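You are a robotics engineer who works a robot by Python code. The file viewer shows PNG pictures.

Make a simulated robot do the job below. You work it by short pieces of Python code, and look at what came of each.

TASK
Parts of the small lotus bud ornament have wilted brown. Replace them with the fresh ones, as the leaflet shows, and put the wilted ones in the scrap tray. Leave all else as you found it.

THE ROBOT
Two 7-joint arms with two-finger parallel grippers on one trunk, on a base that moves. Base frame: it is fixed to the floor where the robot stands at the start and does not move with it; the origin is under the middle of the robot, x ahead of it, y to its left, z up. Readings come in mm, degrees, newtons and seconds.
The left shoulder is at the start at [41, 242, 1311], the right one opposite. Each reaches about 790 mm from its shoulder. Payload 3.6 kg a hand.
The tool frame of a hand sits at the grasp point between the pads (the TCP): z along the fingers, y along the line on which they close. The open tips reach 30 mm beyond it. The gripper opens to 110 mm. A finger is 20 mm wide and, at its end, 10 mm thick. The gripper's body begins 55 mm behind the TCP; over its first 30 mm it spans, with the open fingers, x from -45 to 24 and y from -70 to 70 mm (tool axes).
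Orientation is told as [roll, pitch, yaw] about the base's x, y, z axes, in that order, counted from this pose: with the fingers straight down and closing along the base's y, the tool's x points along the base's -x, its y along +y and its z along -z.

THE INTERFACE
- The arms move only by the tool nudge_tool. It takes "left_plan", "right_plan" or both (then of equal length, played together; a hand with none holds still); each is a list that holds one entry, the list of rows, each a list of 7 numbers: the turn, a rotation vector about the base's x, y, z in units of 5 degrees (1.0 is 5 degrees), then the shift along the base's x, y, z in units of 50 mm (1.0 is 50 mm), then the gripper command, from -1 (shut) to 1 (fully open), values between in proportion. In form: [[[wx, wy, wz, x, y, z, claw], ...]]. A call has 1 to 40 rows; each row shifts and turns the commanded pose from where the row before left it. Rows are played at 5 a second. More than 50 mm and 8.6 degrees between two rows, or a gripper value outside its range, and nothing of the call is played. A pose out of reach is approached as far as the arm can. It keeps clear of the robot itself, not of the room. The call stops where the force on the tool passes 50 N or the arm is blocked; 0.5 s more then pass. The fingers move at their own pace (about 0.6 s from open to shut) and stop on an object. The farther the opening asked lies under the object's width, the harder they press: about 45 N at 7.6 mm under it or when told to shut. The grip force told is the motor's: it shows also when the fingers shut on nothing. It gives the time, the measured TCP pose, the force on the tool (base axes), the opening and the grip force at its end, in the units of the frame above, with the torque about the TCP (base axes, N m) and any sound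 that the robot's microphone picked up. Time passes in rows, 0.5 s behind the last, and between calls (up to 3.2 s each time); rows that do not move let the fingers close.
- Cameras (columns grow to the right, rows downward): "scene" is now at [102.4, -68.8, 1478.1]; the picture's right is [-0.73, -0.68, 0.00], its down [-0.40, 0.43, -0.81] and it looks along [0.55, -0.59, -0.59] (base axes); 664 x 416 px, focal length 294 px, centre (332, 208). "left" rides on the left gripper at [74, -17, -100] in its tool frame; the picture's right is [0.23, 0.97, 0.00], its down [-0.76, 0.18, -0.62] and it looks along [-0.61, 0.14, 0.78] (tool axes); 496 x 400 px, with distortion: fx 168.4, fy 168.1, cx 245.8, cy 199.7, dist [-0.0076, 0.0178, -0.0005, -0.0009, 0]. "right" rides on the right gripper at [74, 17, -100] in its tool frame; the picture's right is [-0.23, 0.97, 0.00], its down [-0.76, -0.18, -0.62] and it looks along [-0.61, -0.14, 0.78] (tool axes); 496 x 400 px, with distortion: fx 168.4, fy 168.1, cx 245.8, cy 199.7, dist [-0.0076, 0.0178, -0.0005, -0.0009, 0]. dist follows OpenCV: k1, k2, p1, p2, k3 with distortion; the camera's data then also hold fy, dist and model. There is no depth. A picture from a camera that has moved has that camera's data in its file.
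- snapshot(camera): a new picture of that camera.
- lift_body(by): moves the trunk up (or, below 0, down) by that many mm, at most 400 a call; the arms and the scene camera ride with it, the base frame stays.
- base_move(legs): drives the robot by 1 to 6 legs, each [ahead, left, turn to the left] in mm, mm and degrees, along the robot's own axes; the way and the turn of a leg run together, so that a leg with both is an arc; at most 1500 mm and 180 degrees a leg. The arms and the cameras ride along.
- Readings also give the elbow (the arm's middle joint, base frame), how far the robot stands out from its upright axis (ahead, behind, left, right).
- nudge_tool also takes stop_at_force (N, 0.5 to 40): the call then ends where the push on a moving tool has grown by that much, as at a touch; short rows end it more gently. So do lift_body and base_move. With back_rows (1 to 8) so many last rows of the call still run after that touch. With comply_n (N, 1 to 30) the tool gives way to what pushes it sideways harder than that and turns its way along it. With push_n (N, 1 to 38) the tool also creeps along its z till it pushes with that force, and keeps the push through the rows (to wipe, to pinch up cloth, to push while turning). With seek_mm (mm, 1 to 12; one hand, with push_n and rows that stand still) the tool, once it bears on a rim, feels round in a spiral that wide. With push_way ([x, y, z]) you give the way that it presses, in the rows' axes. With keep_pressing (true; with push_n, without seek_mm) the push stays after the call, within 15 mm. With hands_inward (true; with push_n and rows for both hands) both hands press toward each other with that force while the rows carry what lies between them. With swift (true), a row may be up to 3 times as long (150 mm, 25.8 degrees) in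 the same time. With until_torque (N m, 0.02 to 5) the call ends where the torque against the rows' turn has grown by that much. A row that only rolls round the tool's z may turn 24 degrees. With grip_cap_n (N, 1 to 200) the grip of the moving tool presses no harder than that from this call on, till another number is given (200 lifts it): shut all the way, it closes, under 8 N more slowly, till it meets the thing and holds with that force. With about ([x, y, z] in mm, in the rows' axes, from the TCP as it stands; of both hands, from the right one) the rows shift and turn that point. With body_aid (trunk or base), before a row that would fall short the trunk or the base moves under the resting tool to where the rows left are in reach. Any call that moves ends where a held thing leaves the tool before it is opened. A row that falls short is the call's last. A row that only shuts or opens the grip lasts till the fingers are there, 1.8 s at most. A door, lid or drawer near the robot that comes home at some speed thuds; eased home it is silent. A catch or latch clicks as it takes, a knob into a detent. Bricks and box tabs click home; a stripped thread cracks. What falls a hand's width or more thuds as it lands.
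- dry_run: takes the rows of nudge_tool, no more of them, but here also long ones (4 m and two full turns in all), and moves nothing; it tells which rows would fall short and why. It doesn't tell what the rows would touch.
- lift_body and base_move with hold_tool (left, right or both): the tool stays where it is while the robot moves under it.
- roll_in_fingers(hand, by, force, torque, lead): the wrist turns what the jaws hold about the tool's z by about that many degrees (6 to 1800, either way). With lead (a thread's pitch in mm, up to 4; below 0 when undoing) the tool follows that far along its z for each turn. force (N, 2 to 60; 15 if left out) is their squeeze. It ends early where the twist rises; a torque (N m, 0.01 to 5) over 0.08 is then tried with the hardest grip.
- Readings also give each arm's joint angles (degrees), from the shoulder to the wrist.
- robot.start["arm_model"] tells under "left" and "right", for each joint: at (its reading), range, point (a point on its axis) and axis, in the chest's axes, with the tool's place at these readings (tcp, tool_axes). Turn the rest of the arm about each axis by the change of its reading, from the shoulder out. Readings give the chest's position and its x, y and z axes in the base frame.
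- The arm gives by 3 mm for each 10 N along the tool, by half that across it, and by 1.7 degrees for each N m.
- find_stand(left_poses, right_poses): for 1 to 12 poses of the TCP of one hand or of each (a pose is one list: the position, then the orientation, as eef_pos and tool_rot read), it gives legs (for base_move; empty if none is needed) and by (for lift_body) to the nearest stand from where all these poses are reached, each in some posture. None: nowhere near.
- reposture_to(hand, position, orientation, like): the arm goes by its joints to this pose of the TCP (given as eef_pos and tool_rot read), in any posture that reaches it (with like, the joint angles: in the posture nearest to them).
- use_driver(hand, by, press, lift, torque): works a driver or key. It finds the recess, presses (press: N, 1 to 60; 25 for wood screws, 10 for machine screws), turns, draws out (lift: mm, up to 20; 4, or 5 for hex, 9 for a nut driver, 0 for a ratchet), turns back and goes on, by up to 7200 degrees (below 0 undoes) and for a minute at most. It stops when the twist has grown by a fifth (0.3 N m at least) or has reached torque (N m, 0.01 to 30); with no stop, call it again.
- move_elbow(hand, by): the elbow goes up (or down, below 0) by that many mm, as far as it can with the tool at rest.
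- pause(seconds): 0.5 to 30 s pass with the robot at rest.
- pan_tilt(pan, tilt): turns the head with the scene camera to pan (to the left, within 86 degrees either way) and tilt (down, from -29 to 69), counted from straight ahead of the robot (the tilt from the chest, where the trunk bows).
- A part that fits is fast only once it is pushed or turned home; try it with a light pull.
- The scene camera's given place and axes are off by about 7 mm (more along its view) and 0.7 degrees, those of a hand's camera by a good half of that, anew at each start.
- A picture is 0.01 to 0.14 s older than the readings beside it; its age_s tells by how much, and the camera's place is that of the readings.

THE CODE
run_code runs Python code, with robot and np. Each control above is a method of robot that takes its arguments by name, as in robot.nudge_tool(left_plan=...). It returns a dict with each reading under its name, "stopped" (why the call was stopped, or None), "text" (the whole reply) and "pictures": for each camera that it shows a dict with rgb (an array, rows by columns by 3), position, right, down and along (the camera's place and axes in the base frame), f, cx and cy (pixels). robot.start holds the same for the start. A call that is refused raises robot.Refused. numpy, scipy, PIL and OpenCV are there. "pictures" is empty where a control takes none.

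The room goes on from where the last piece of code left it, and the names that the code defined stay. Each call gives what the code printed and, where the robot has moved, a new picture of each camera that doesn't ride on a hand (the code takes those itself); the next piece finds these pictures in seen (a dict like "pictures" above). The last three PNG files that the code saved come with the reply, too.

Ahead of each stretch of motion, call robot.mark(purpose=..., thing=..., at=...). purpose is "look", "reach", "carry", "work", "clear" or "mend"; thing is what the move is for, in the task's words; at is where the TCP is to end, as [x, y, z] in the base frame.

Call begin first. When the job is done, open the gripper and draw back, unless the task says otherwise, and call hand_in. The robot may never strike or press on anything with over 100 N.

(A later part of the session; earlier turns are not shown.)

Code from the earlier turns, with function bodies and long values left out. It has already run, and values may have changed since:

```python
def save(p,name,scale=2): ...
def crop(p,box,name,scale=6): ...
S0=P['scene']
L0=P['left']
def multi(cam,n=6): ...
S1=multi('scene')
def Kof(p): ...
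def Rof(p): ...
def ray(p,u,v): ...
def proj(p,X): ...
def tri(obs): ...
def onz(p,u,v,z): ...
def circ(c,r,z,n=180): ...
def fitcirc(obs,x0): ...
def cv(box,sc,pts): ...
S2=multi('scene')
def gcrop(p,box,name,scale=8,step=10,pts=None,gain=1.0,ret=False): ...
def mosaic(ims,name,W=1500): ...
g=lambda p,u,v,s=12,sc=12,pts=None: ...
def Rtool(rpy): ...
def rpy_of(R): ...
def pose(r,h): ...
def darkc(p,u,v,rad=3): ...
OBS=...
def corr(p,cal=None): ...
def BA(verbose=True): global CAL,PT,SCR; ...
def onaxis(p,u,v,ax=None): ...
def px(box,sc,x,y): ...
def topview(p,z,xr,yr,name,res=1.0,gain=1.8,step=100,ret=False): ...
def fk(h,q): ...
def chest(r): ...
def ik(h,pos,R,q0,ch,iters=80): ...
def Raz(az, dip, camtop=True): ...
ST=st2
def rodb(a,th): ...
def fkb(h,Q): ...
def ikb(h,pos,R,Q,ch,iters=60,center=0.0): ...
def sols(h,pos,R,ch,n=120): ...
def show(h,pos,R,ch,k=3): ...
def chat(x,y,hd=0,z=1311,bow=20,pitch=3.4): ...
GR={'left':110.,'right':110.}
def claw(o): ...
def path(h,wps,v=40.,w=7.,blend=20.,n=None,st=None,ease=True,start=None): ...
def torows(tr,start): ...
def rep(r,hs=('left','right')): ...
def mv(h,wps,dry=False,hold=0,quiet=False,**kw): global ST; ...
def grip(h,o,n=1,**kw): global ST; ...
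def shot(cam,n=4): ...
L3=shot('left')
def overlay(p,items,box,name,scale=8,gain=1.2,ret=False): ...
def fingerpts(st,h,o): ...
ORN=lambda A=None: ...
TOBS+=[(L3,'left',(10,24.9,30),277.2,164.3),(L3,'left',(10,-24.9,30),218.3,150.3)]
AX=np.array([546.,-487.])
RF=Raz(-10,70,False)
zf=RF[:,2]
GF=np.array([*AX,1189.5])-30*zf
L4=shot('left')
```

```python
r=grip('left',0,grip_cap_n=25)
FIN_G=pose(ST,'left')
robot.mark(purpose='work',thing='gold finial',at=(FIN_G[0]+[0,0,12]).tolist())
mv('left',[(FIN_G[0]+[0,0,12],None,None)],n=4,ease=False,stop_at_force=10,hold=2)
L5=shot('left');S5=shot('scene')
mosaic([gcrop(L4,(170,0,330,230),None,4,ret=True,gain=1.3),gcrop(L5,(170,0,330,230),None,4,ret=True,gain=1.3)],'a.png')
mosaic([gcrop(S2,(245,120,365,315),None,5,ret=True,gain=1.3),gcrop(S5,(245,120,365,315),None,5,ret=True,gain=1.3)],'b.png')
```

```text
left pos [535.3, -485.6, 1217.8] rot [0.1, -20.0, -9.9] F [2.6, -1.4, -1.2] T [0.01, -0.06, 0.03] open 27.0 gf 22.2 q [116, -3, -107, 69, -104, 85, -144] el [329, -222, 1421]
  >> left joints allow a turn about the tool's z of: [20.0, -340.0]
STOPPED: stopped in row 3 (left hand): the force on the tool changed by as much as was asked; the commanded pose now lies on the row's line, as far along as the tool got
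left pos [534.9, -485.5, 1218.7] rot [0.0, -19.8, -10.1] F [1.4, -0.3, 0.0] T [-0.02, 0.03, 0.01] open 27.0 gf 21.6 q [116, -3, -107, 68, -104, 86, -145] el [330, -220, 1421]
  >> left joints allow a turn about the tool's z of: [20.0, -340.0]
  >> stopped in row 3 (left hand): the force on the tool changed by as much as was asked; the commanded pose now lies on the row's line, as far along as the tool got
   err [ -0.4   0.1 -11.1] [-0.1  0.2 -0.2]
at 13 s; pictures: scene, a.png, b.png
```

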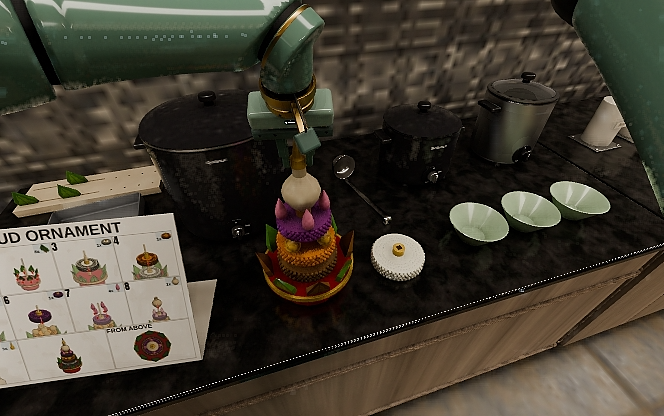

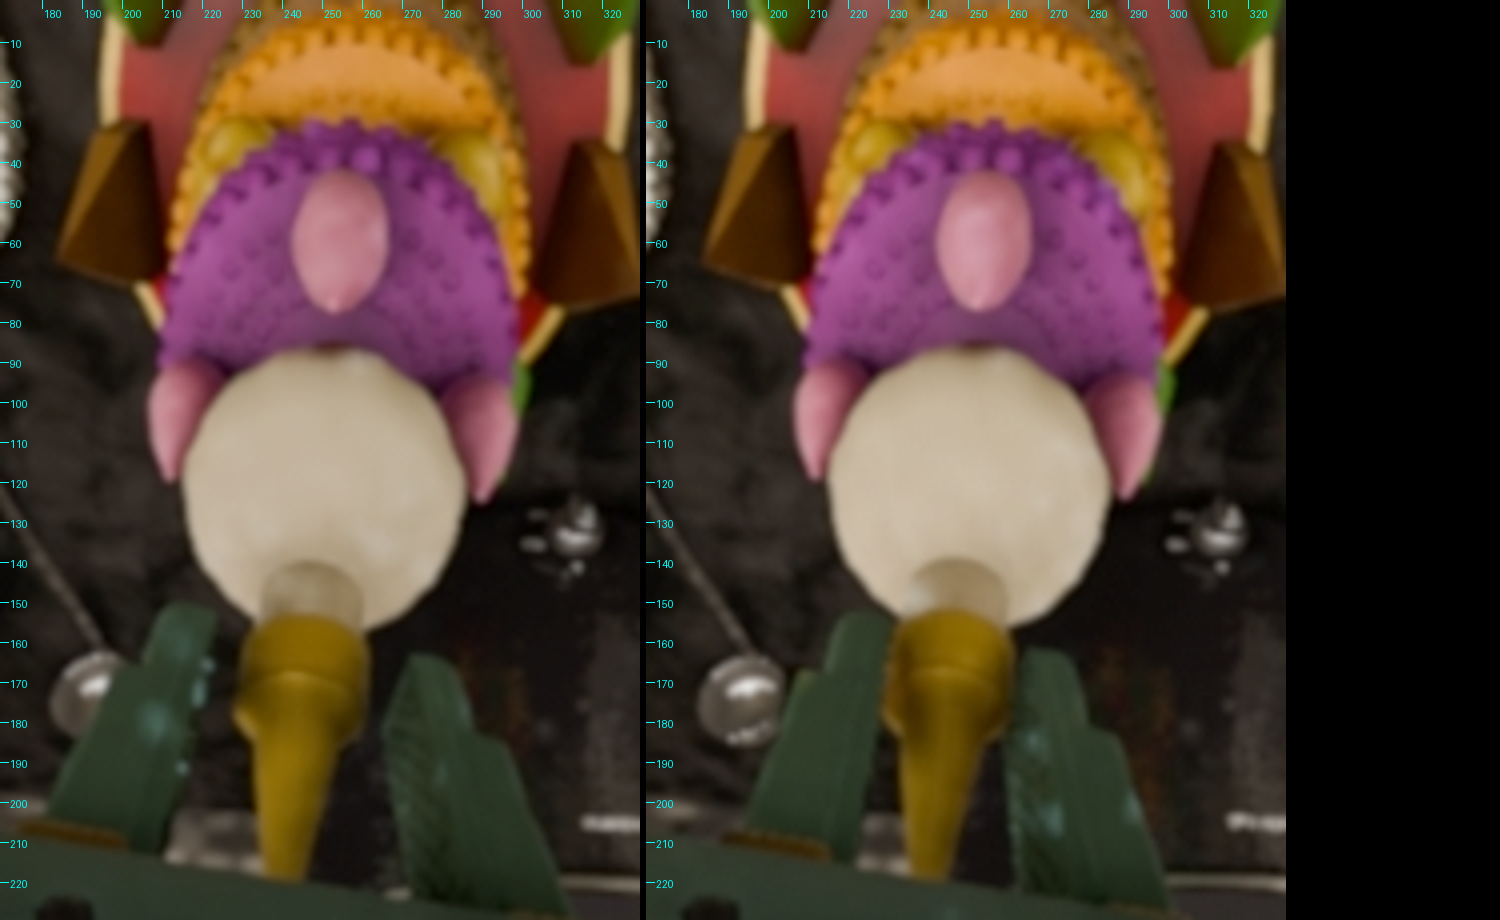

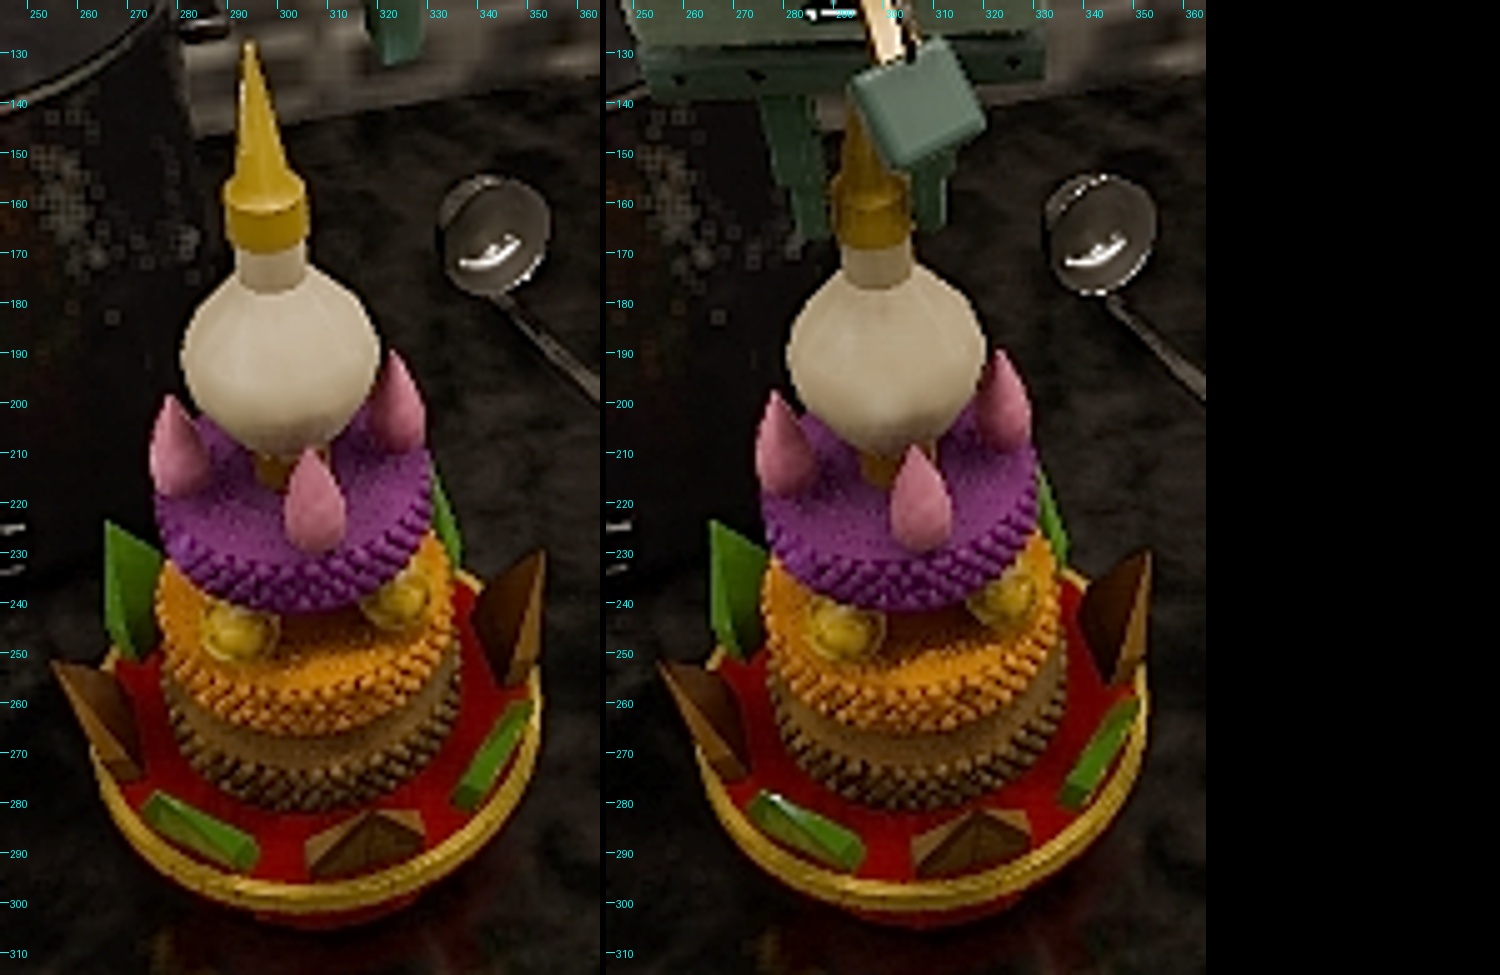

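```python
mv('left',[(FIN_G[0]+[0,0,10],FIN_G[1],None)],n=4,ease=False,stop_at_force=20,hold=2)
L5=shot('left');S5=shot('scene')
mosaic([gcrop(L4,(170,0,330,230),None,4,ret=True,gain=1.3),gcrop(L5,(170,0,330,230),None,4,ret=True,gain=1.3)],'a.png')
mosaic([gcrop(S2,(245,120,365,315),None,5,ret=True,gain=1.3),gcrop(S5,(245,120,365,315),None,5,ret=True,gain=1.3)],'b.png')
```

```text
left pos [536.2, -485.3, 1222.4] rot [0.0, -19.7, -9.8] F [-0.9, -1.8, -11.6] T [0.05, 0.23, -0.1] open 27.1 gf 23.2 q [116, -3, -107, 68, -104, 86, -146] el [329, -218, 1425]
  >> left joints allow a turn about the tool's z of: [20.0, -340.0]
   err [ 0.9  0.3 -5.4] [-0.   0.3  0.1]
at 14 s; pictures: scene, a.png, b.png
```

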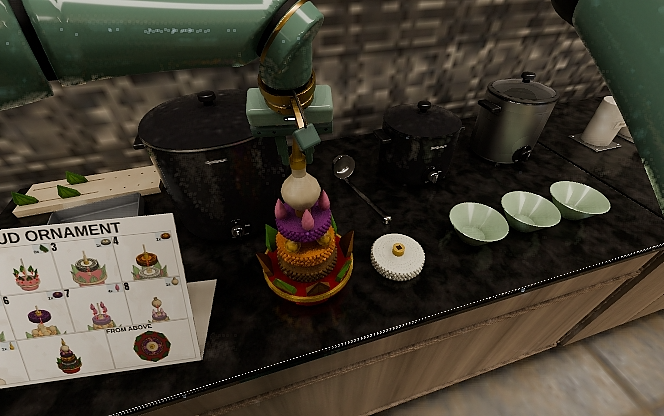

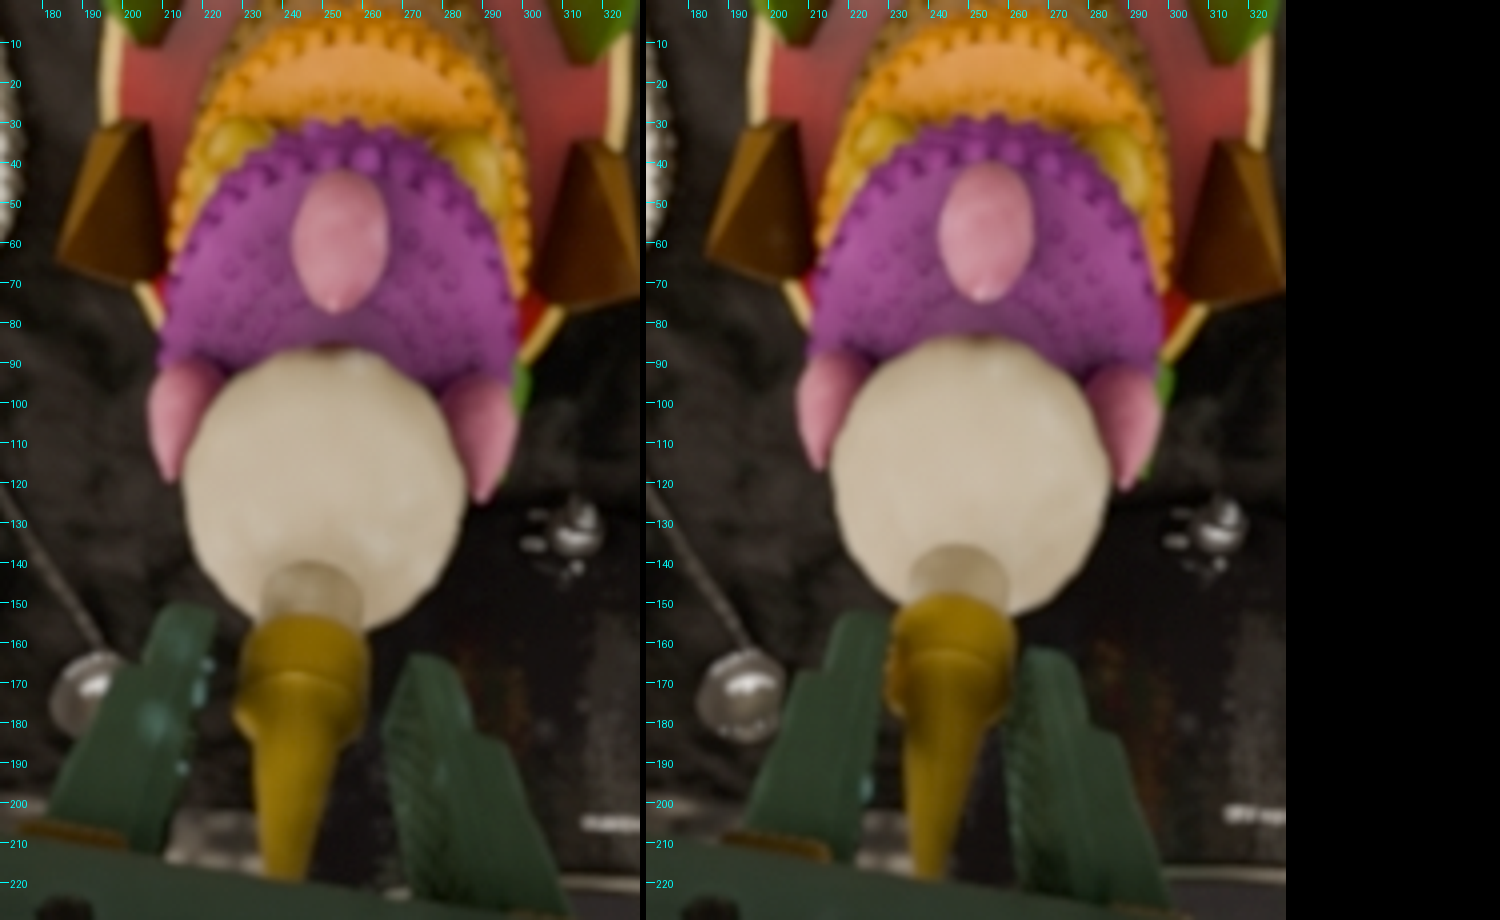

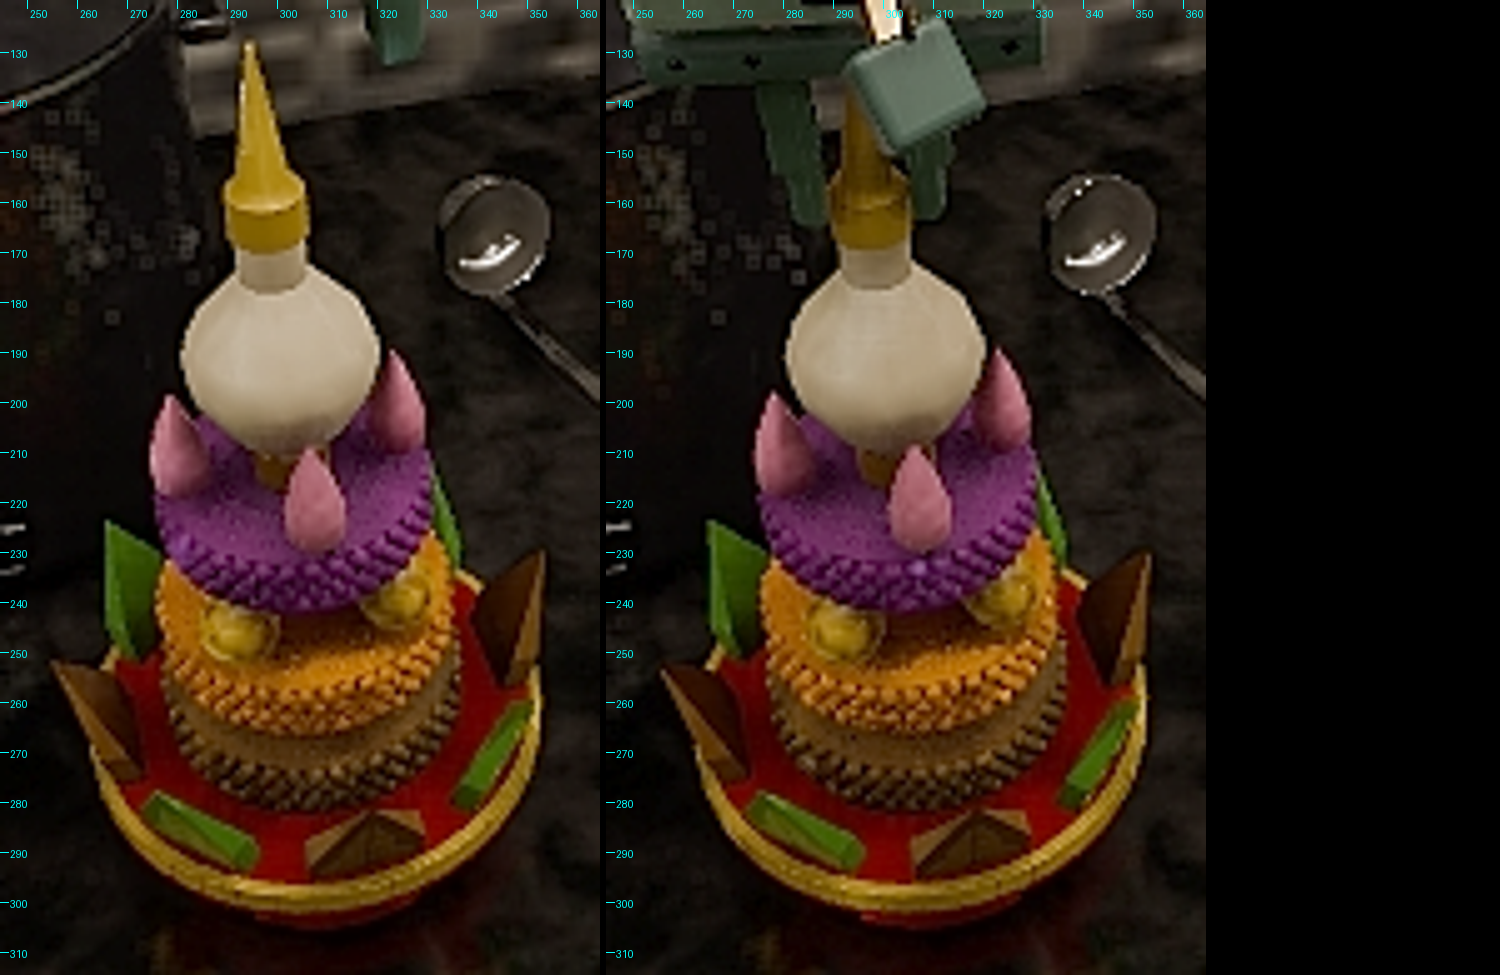

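```python
robot.mark(purpose='mend',thing='gold finial',at=(FIN_G[0]+[0,0,-2]).tolist())
t,R=pose(ST,'left')
tr=[(t,R,34),(t,R,34),(FIN_G[0]+[0.5,0,-2],FIN_G[1],34),(FIN_G[0]+[0.5,0,-2],FIN_G[1],34)]
r=robot.nudge_tool(left_plan=[torows(tr,(t,R))],grip_cap_n=200); ST=r; GR['left']=34; rep(r,('left',))
```

```text
left pos [534.3, -484.7, 1219.4] rot [-0.1, -20.4, -9.8] F [0.5, 0.0, -0.1] T [0.01, -0.01, -0.01] open 33.8 gf 0.0 q [116, -3, -107, 69, -104, 85, -144] el [333, -220, 1423]
  >> left joints allow a turn about the tool's z of: [20.0, -340.0]
at 17 s; pictures: scene
```

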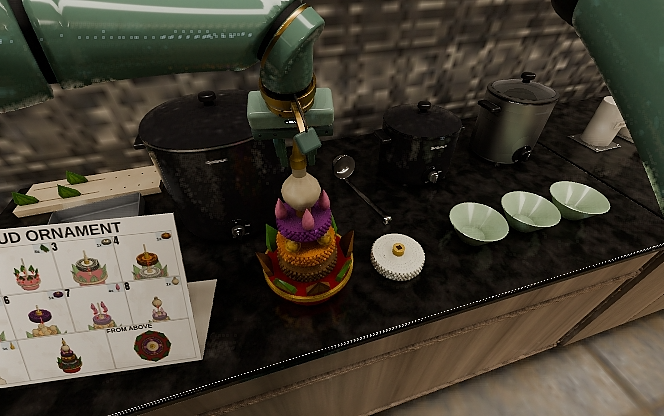

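```python
mv('left',[(FIN_G[0]+[0.6,-0.1,-2.2],FIN_G[1],None)],n=2,ease=False)
r=grip('left',0)
FIN_G=pose(ST,'left')
robot.mark(purpose='work',thing='gold finial',at=(FIN_G[0]+[0,0,14]).tolist())
mv('left',[(FIN_G[0]+[0,0,14],None,None)],n=4,ease=False,stop_at_force=24,hold=2)
L5=shot('left');S5=shot('scene')
mosaic([gcrop(L4,(170,0,330,230),None,4,ret=True,gain=1.3),gcrop(L5,(170,0,330,230),None,4,ret=True,gain=1.3)],'a.png')
mosaic([gcrop(S2,(245,120,365,315),None,5,ret=True,gain=1.3),gcrop(S5,(245,120,365,315),None,5,ret=True,gain=1.3)],'b.png')
```

```text
left pos [536.7, -486.1, 1215.6] rot [0.5, -20.0, -9.9] F [-0.3, -0.8, 0.3] T [0.04, 0.01, 0.01] open 33.8 gf 0.1 q [116, -4, -107, 68, -104, 86, -145] el [330, -224, 1419]
  >> left joints allow a turn about the tool's z of: [20.0, -340.0]
   err [ 0.8 -0.4  0. ] [ 0.4 -0.1  0.1]
left pos [537.3, -485.9, 1215.9] rot [0.4, -19.9, -9.9] F [-0.8, 0.8, -0.7] T [0.05, 0.05, 0.04] open 26.6 gf 45.6 q [116, -4, -108, 67, -104, 86, -145] el [330, -224, 1419]
  >> left joints allow a turn about the tool's z of: [20.0, -340.0]
left pos [538.7, -486.6, 1222.8] rot [0.5, -19.4, -10.1] F [0.7, -1.7, -22.6] T [0.03, 0.23, -0.03] open 26.5 gf 44.9 q [116, -4, -107, 66, -103, 87, -147] el [329, -226, 1422]
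  >> left joints allow a turn about the tool's z of: [20.0, -340.0]
   err [ 1.4 -0.7 -7.1] [ 0.2  0.5 -0.2]
at 20 s; pictures: scene, a.png, b.png
```

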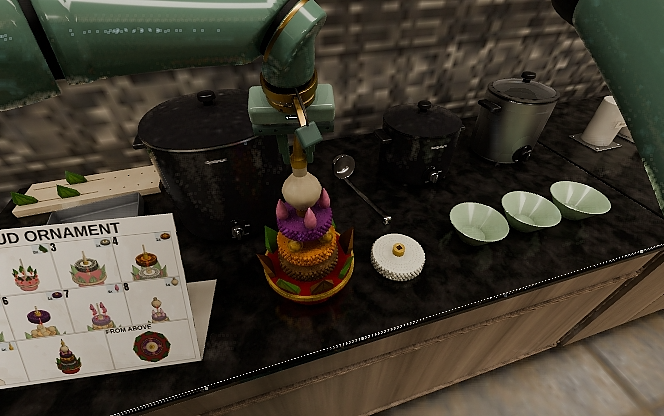

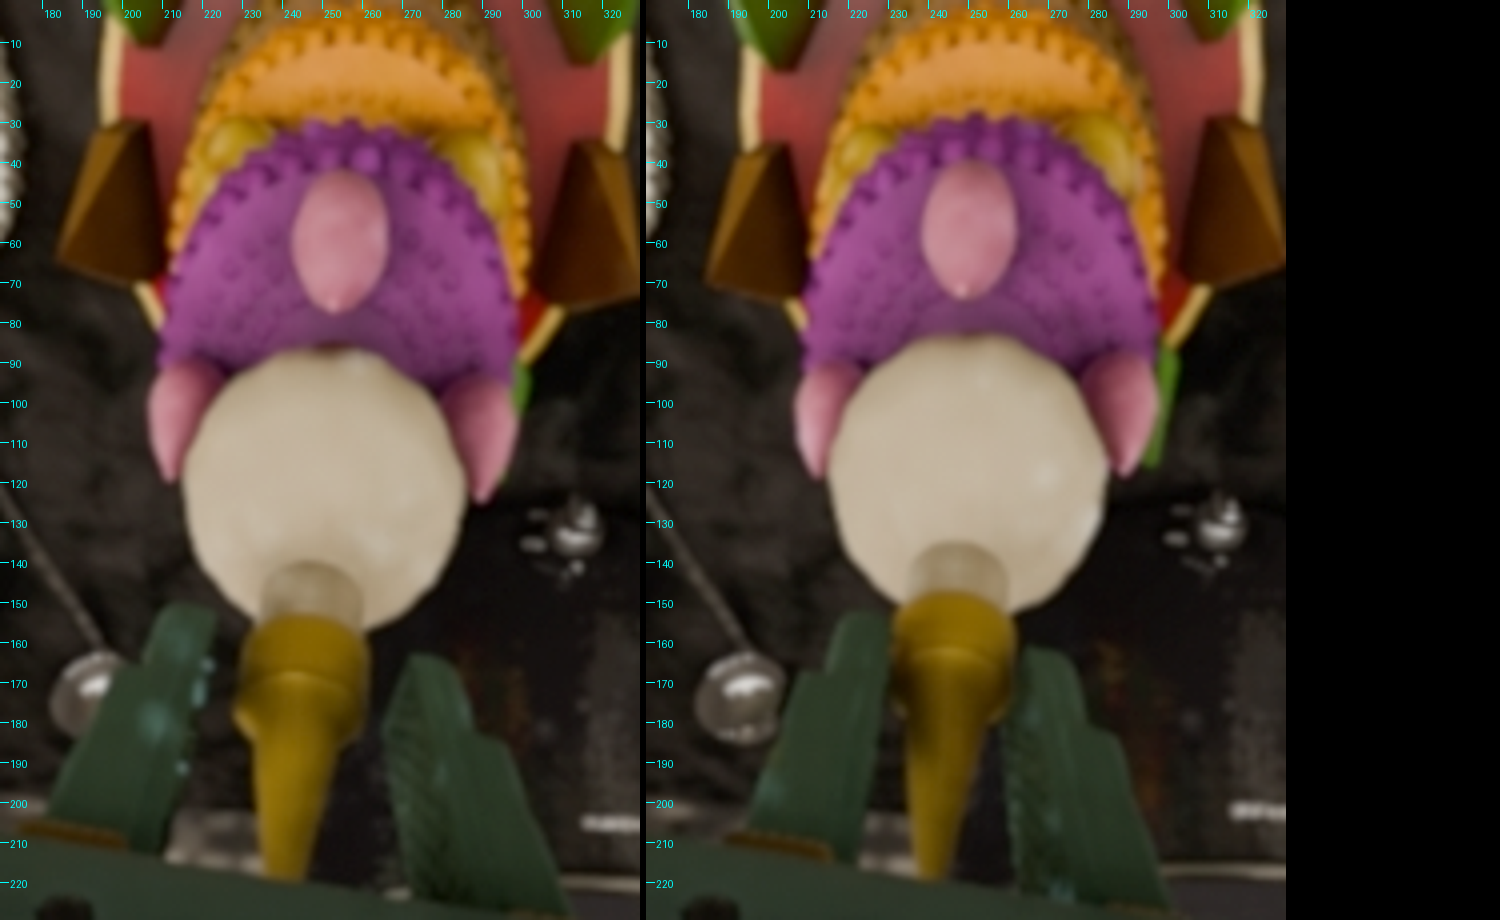

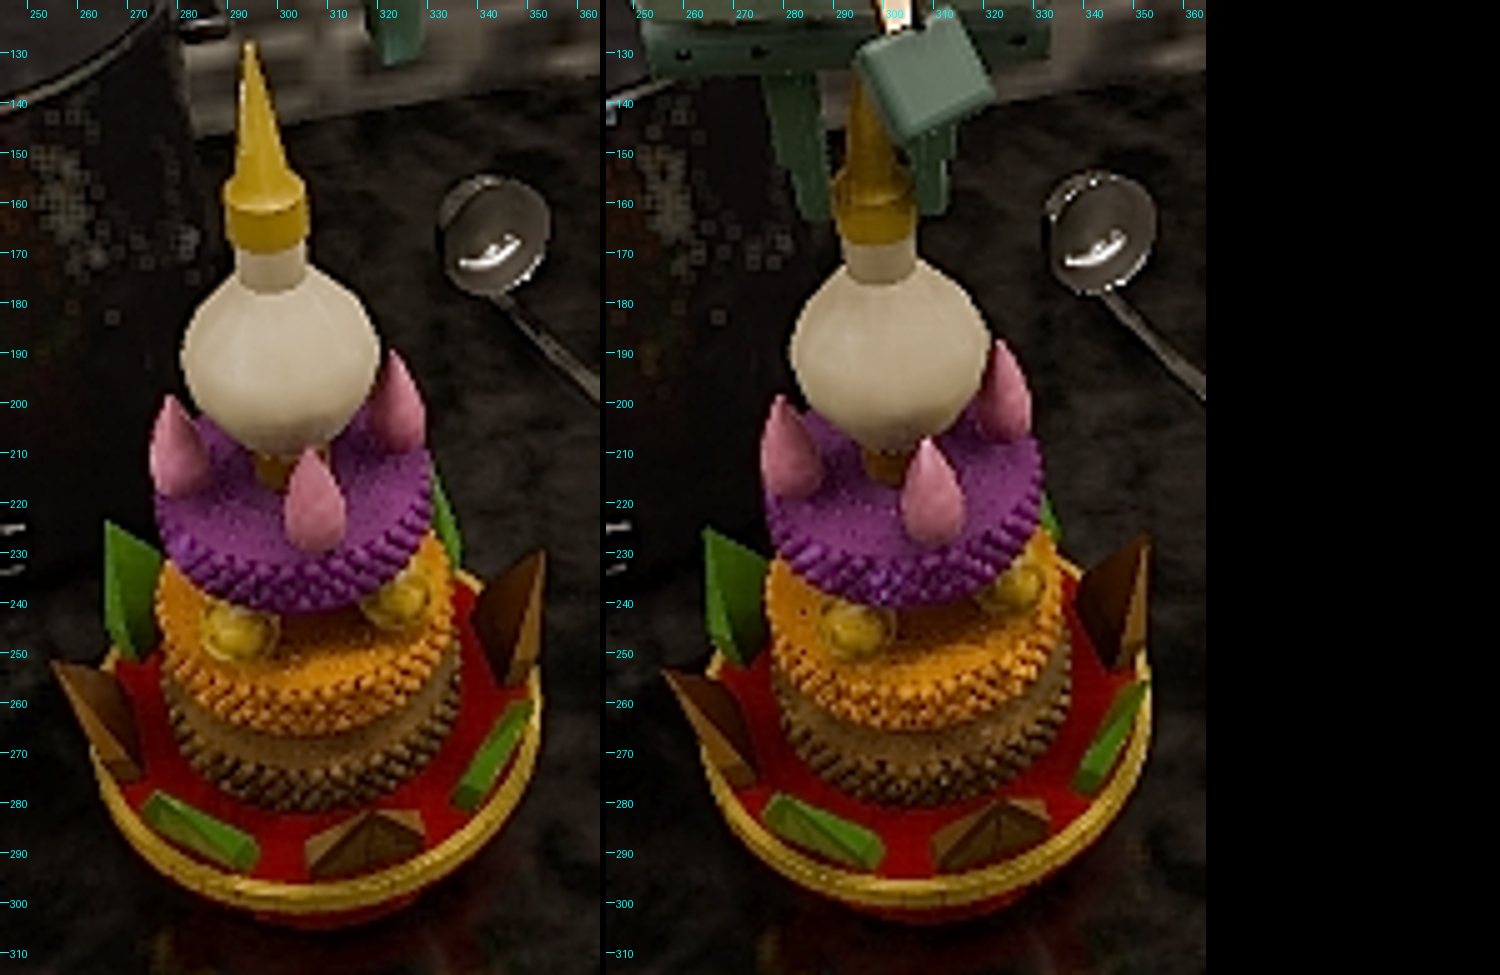

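```python
def rel(h,d,n=1,rv=(0,0,0),o=None,hold=0,quiet=False,**kw):
    global ST
    if o is not None: GR[h]=o
    rows=[[*(np.array(rv,float)/5/n).tolist(),*(np.array(d,float)/50/n).tolist(),claw(GR[h])]]*n+[[0,0,0,0,0,0,claw(GR[h])]]*hold
    r=robot.nudge_tool(**{h+'_plan':[rows]},**kw); ST=r
    if not quiet: rep(r,(h,))
    return r
robot.mark(purpose='mend',thing='gold finial',at=(FIN_G[0]+[0,0,5]).tolist())
rel('left',[0,0,-8.5],n=3,hold=2)
gcrop(S1,(275,262,335,312),'a.png',20,gain=0.8)
gcrop(S1,(425,245,480,300),'b.png',18,gain=0.8)
gcrop(L0,(270,100,315,140),'c.png',20,gain=0.8)
```

```text
left pos [538.3, -487.8, 1222.5] rot [0.5, -20.1, -10.1] F [2.2, -2.7, -5.2] T [0.08, 0.09, -0.02] open 26.6 gf 45.4 q [116, -4, -107, 66, -104, 86, -146] el [329, -230, 1424]
  >> left joints allow a turn about the tool's z of: [20.0, -340.0]
at 21 s; pictures: scene, a.png, b.png, c.png
```

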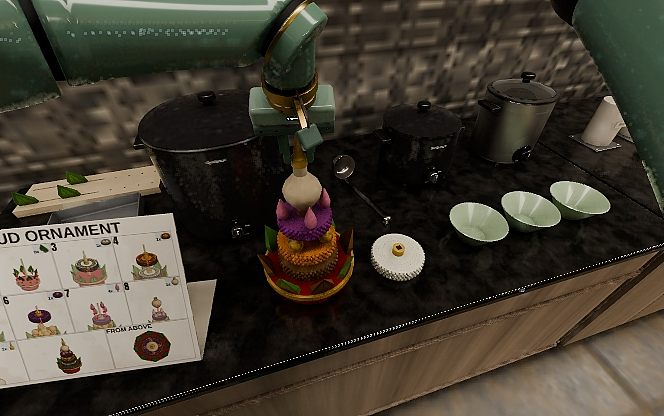

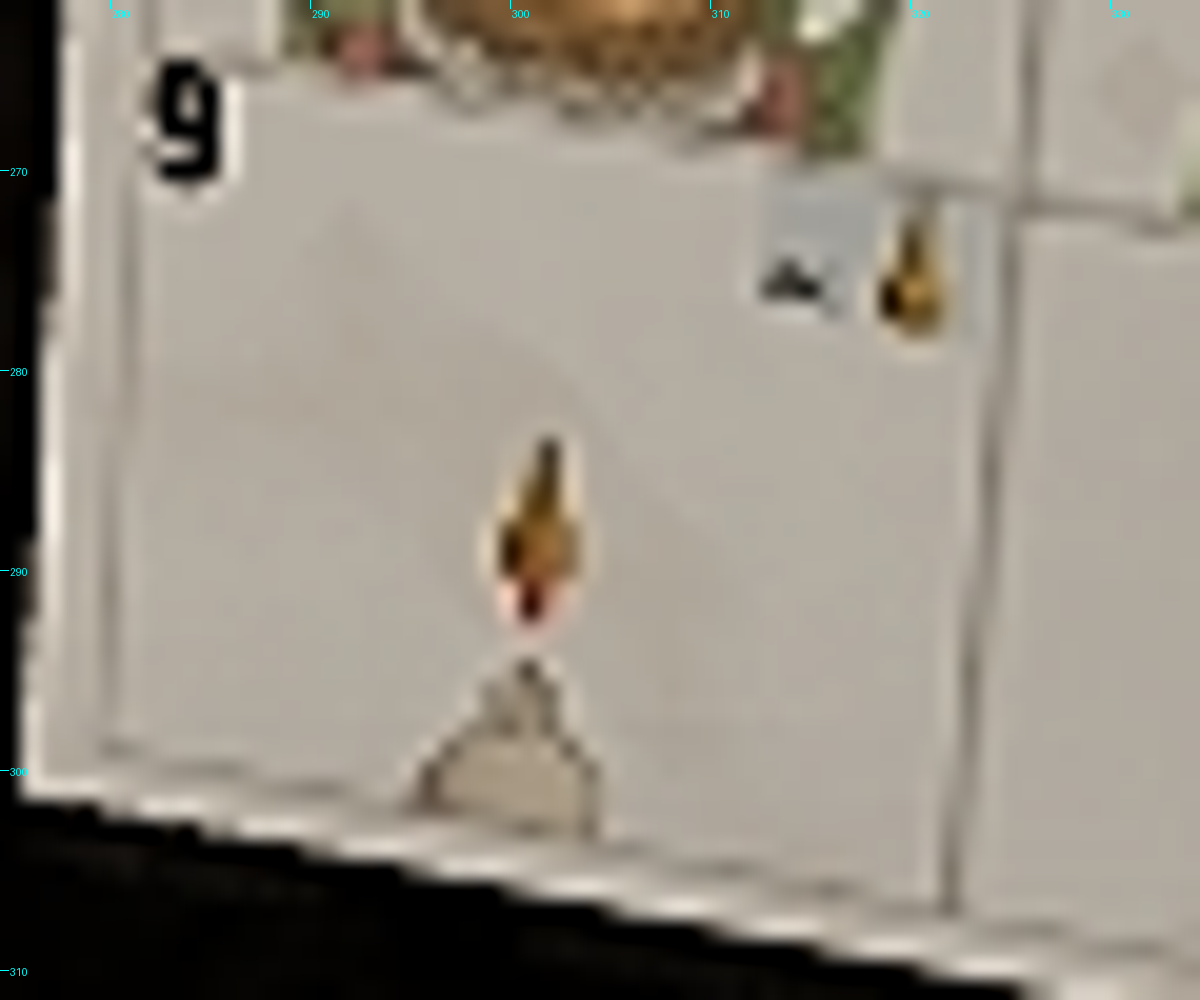

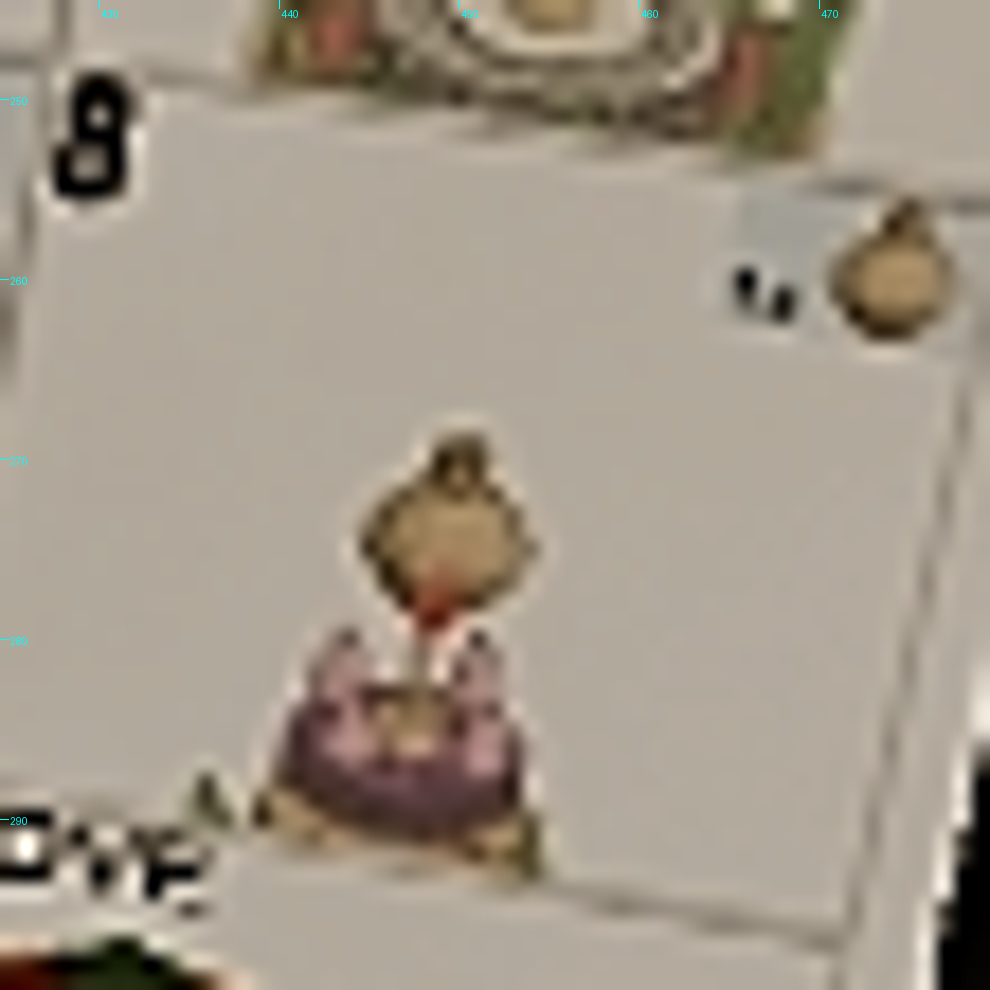

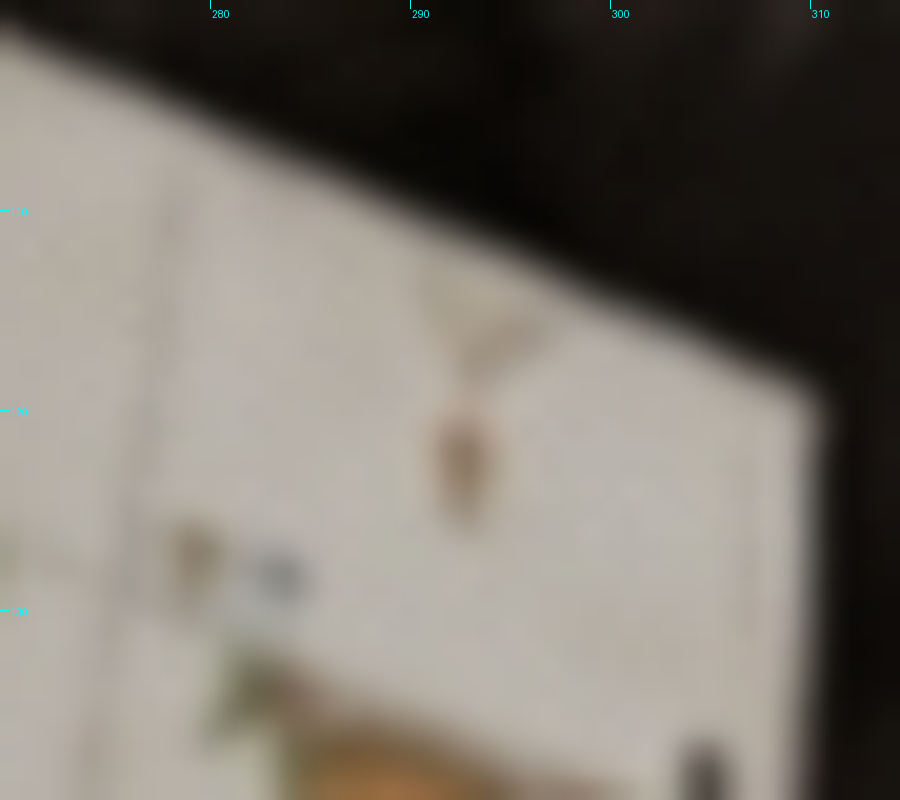

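```python
L6=shot('left')
t,R=pose(ST,'left'); ab=(np.array([547.5,-488.2,1192])-t).tolist()
robot.mark(purpose='work',thing='gold finial',at=t.tolist())
r=rel('left',[0,0,0],n=6,rv=[0,0,30],hold=2,about=ab,until_torque=0.3)
L7=shot('left');S7=shot('scene')
mosaic([gcrop(L6,(170,0,330,230),None,4,ret=True,gain=1.3),gcrop(L7,(170,0,330,230),None,4,ret=True,gain=1.3)],'a.png')
mosaic([gcrop(S5,(245,120,365,315),None,5,ret=True,gain=1.3),gcrop(S7,(245,120,365,315),None,5,ret=True,gain=1.3)],'b.png')
```

```text
left pos [540.0, -492.9, 1221.6] rot [0.0, -20.0, 19.8] F [1.3, -5.1, -5.3] T [0.04, 0.1, -0.06] open 26.6 gf 44.8 q [117, -13, -112, 56, -105, 96, -125] el [320, -271, 1424]
  >> left joints allow a turn about the tool's z of: [40.0, -310.0]
at 23 s; pictures: scene, a.png, b.png
```

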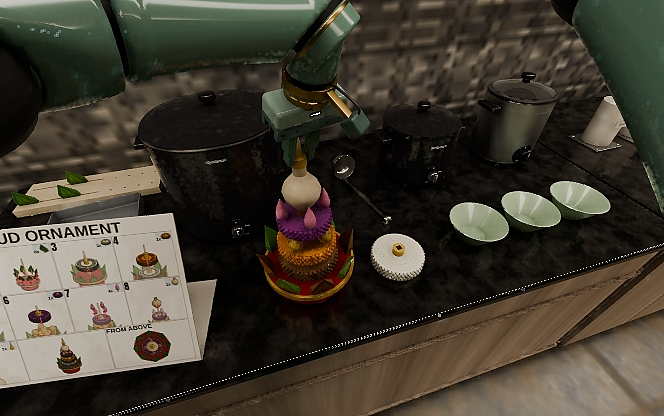

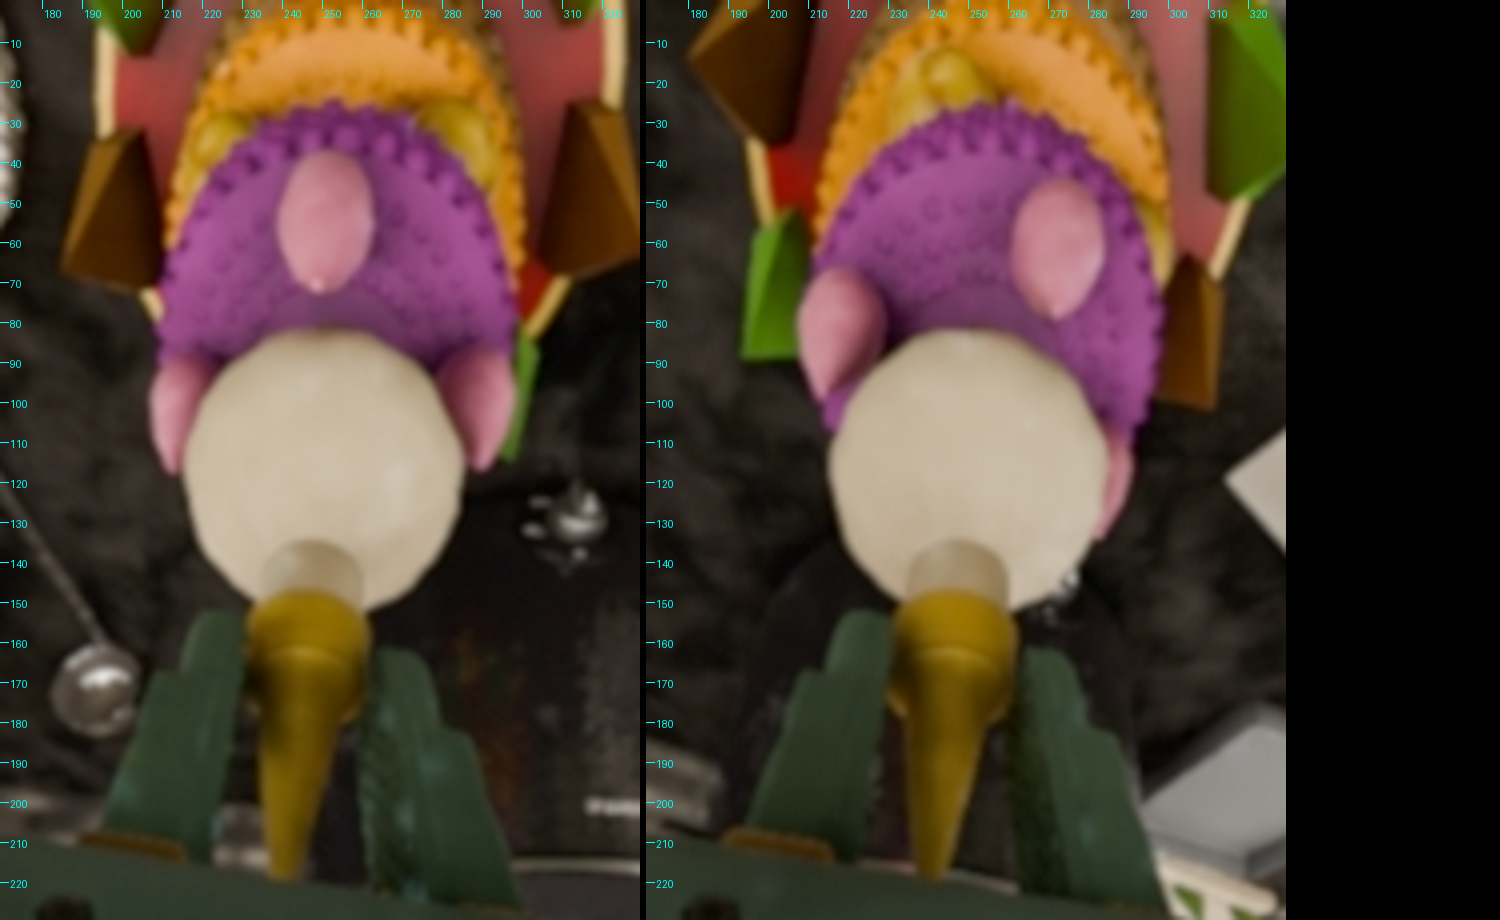

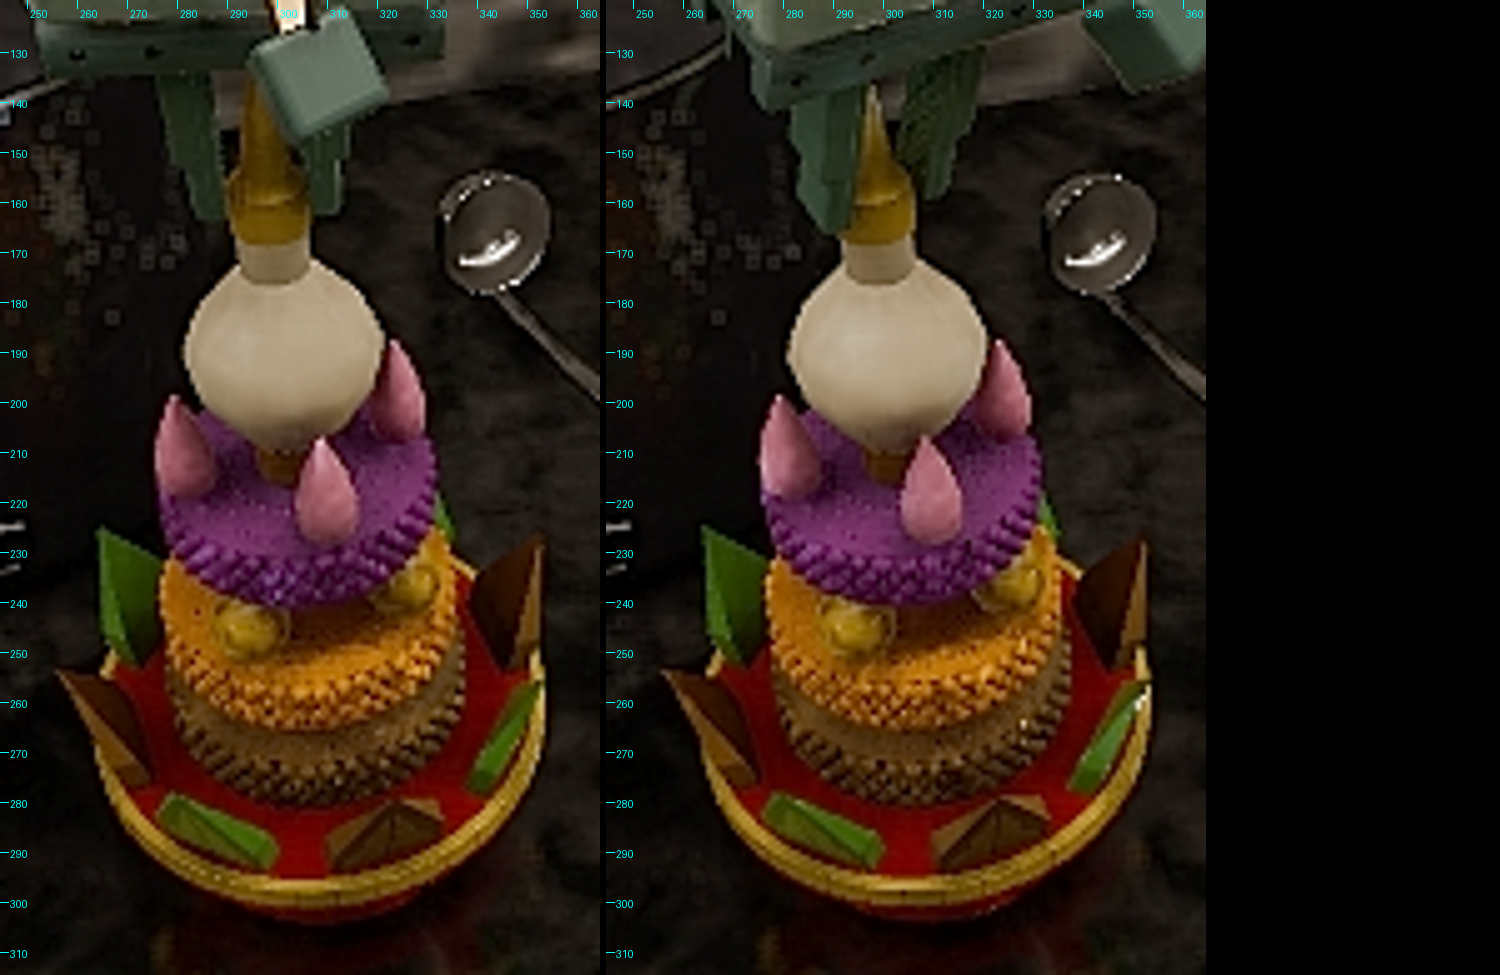

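```python
robot.mark(purpose='reach',thing='gold finial',at=[548,-488,1215])
grip('left',56)
r=robot.base_move(legs=[[55,0,0]],hold_tool='left'); ST=r; rep(r); print(r['robot x, y, heading'],r['chest position'])
L8=shot('left');S8=shot('scene')
overlay(L8,[circ(AX,14,1200.5,36),circ(AX,14,1183.5,36),circ(AX,12,1166.3,36),circ(AX,37,1132,36),circ(AX,56,1059,36),fingerpts(ST,'left',ST['left_opening'])],(175,10,325,230),'a.png',5)
overlay(S8,[circ(AX,14,1200.5,36),circ(AX,14,1183.5,36),circ(AX,37,1132,36),circ(AX,56,1059,36),circ(AX,103,937,72)],(225,120,375,350),'b.png',5)
```

```text
left pos [538.3, -490.9, 1221.7] rot [0.2, -19.9, 20.3] F [-0.4, -0.1, 0.2] T [0.02, 0.01, 0.01] open 56.6 gf 0.0 q [117, -13, -112, 55, -104, 97, -125] el [313, -275, 1419]
  >> left joints allow a turn about the tool's z of: [40.0, -310.0]
left pos [539.6, -492.1, 1221.7] rot [0.2, -19.9, 20.3] F [0.4, -0.3, -0.4] T [-0.04, 0.01, 0.0] open 56.6 gf 0.1 q [121, -8, -109, 73, -105, 96, -112] el [369, -248, 1444]
right pos [180.8, -906.8, 1312.9] rot [-0.1, 0.2, 0.0] F [-0.2, -0.6, -0.1] T [-0.02, 0.0, 0.03] open 110.1 gf 0.0 q [120, 1, 61, 126, 13, 116, 5] el [370, -690, 1461]
[55.0, -418.8, 0.1] [77.7, -419.0, 1310.5]
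at 27 s; pictures: scene, a.png, b.png
```

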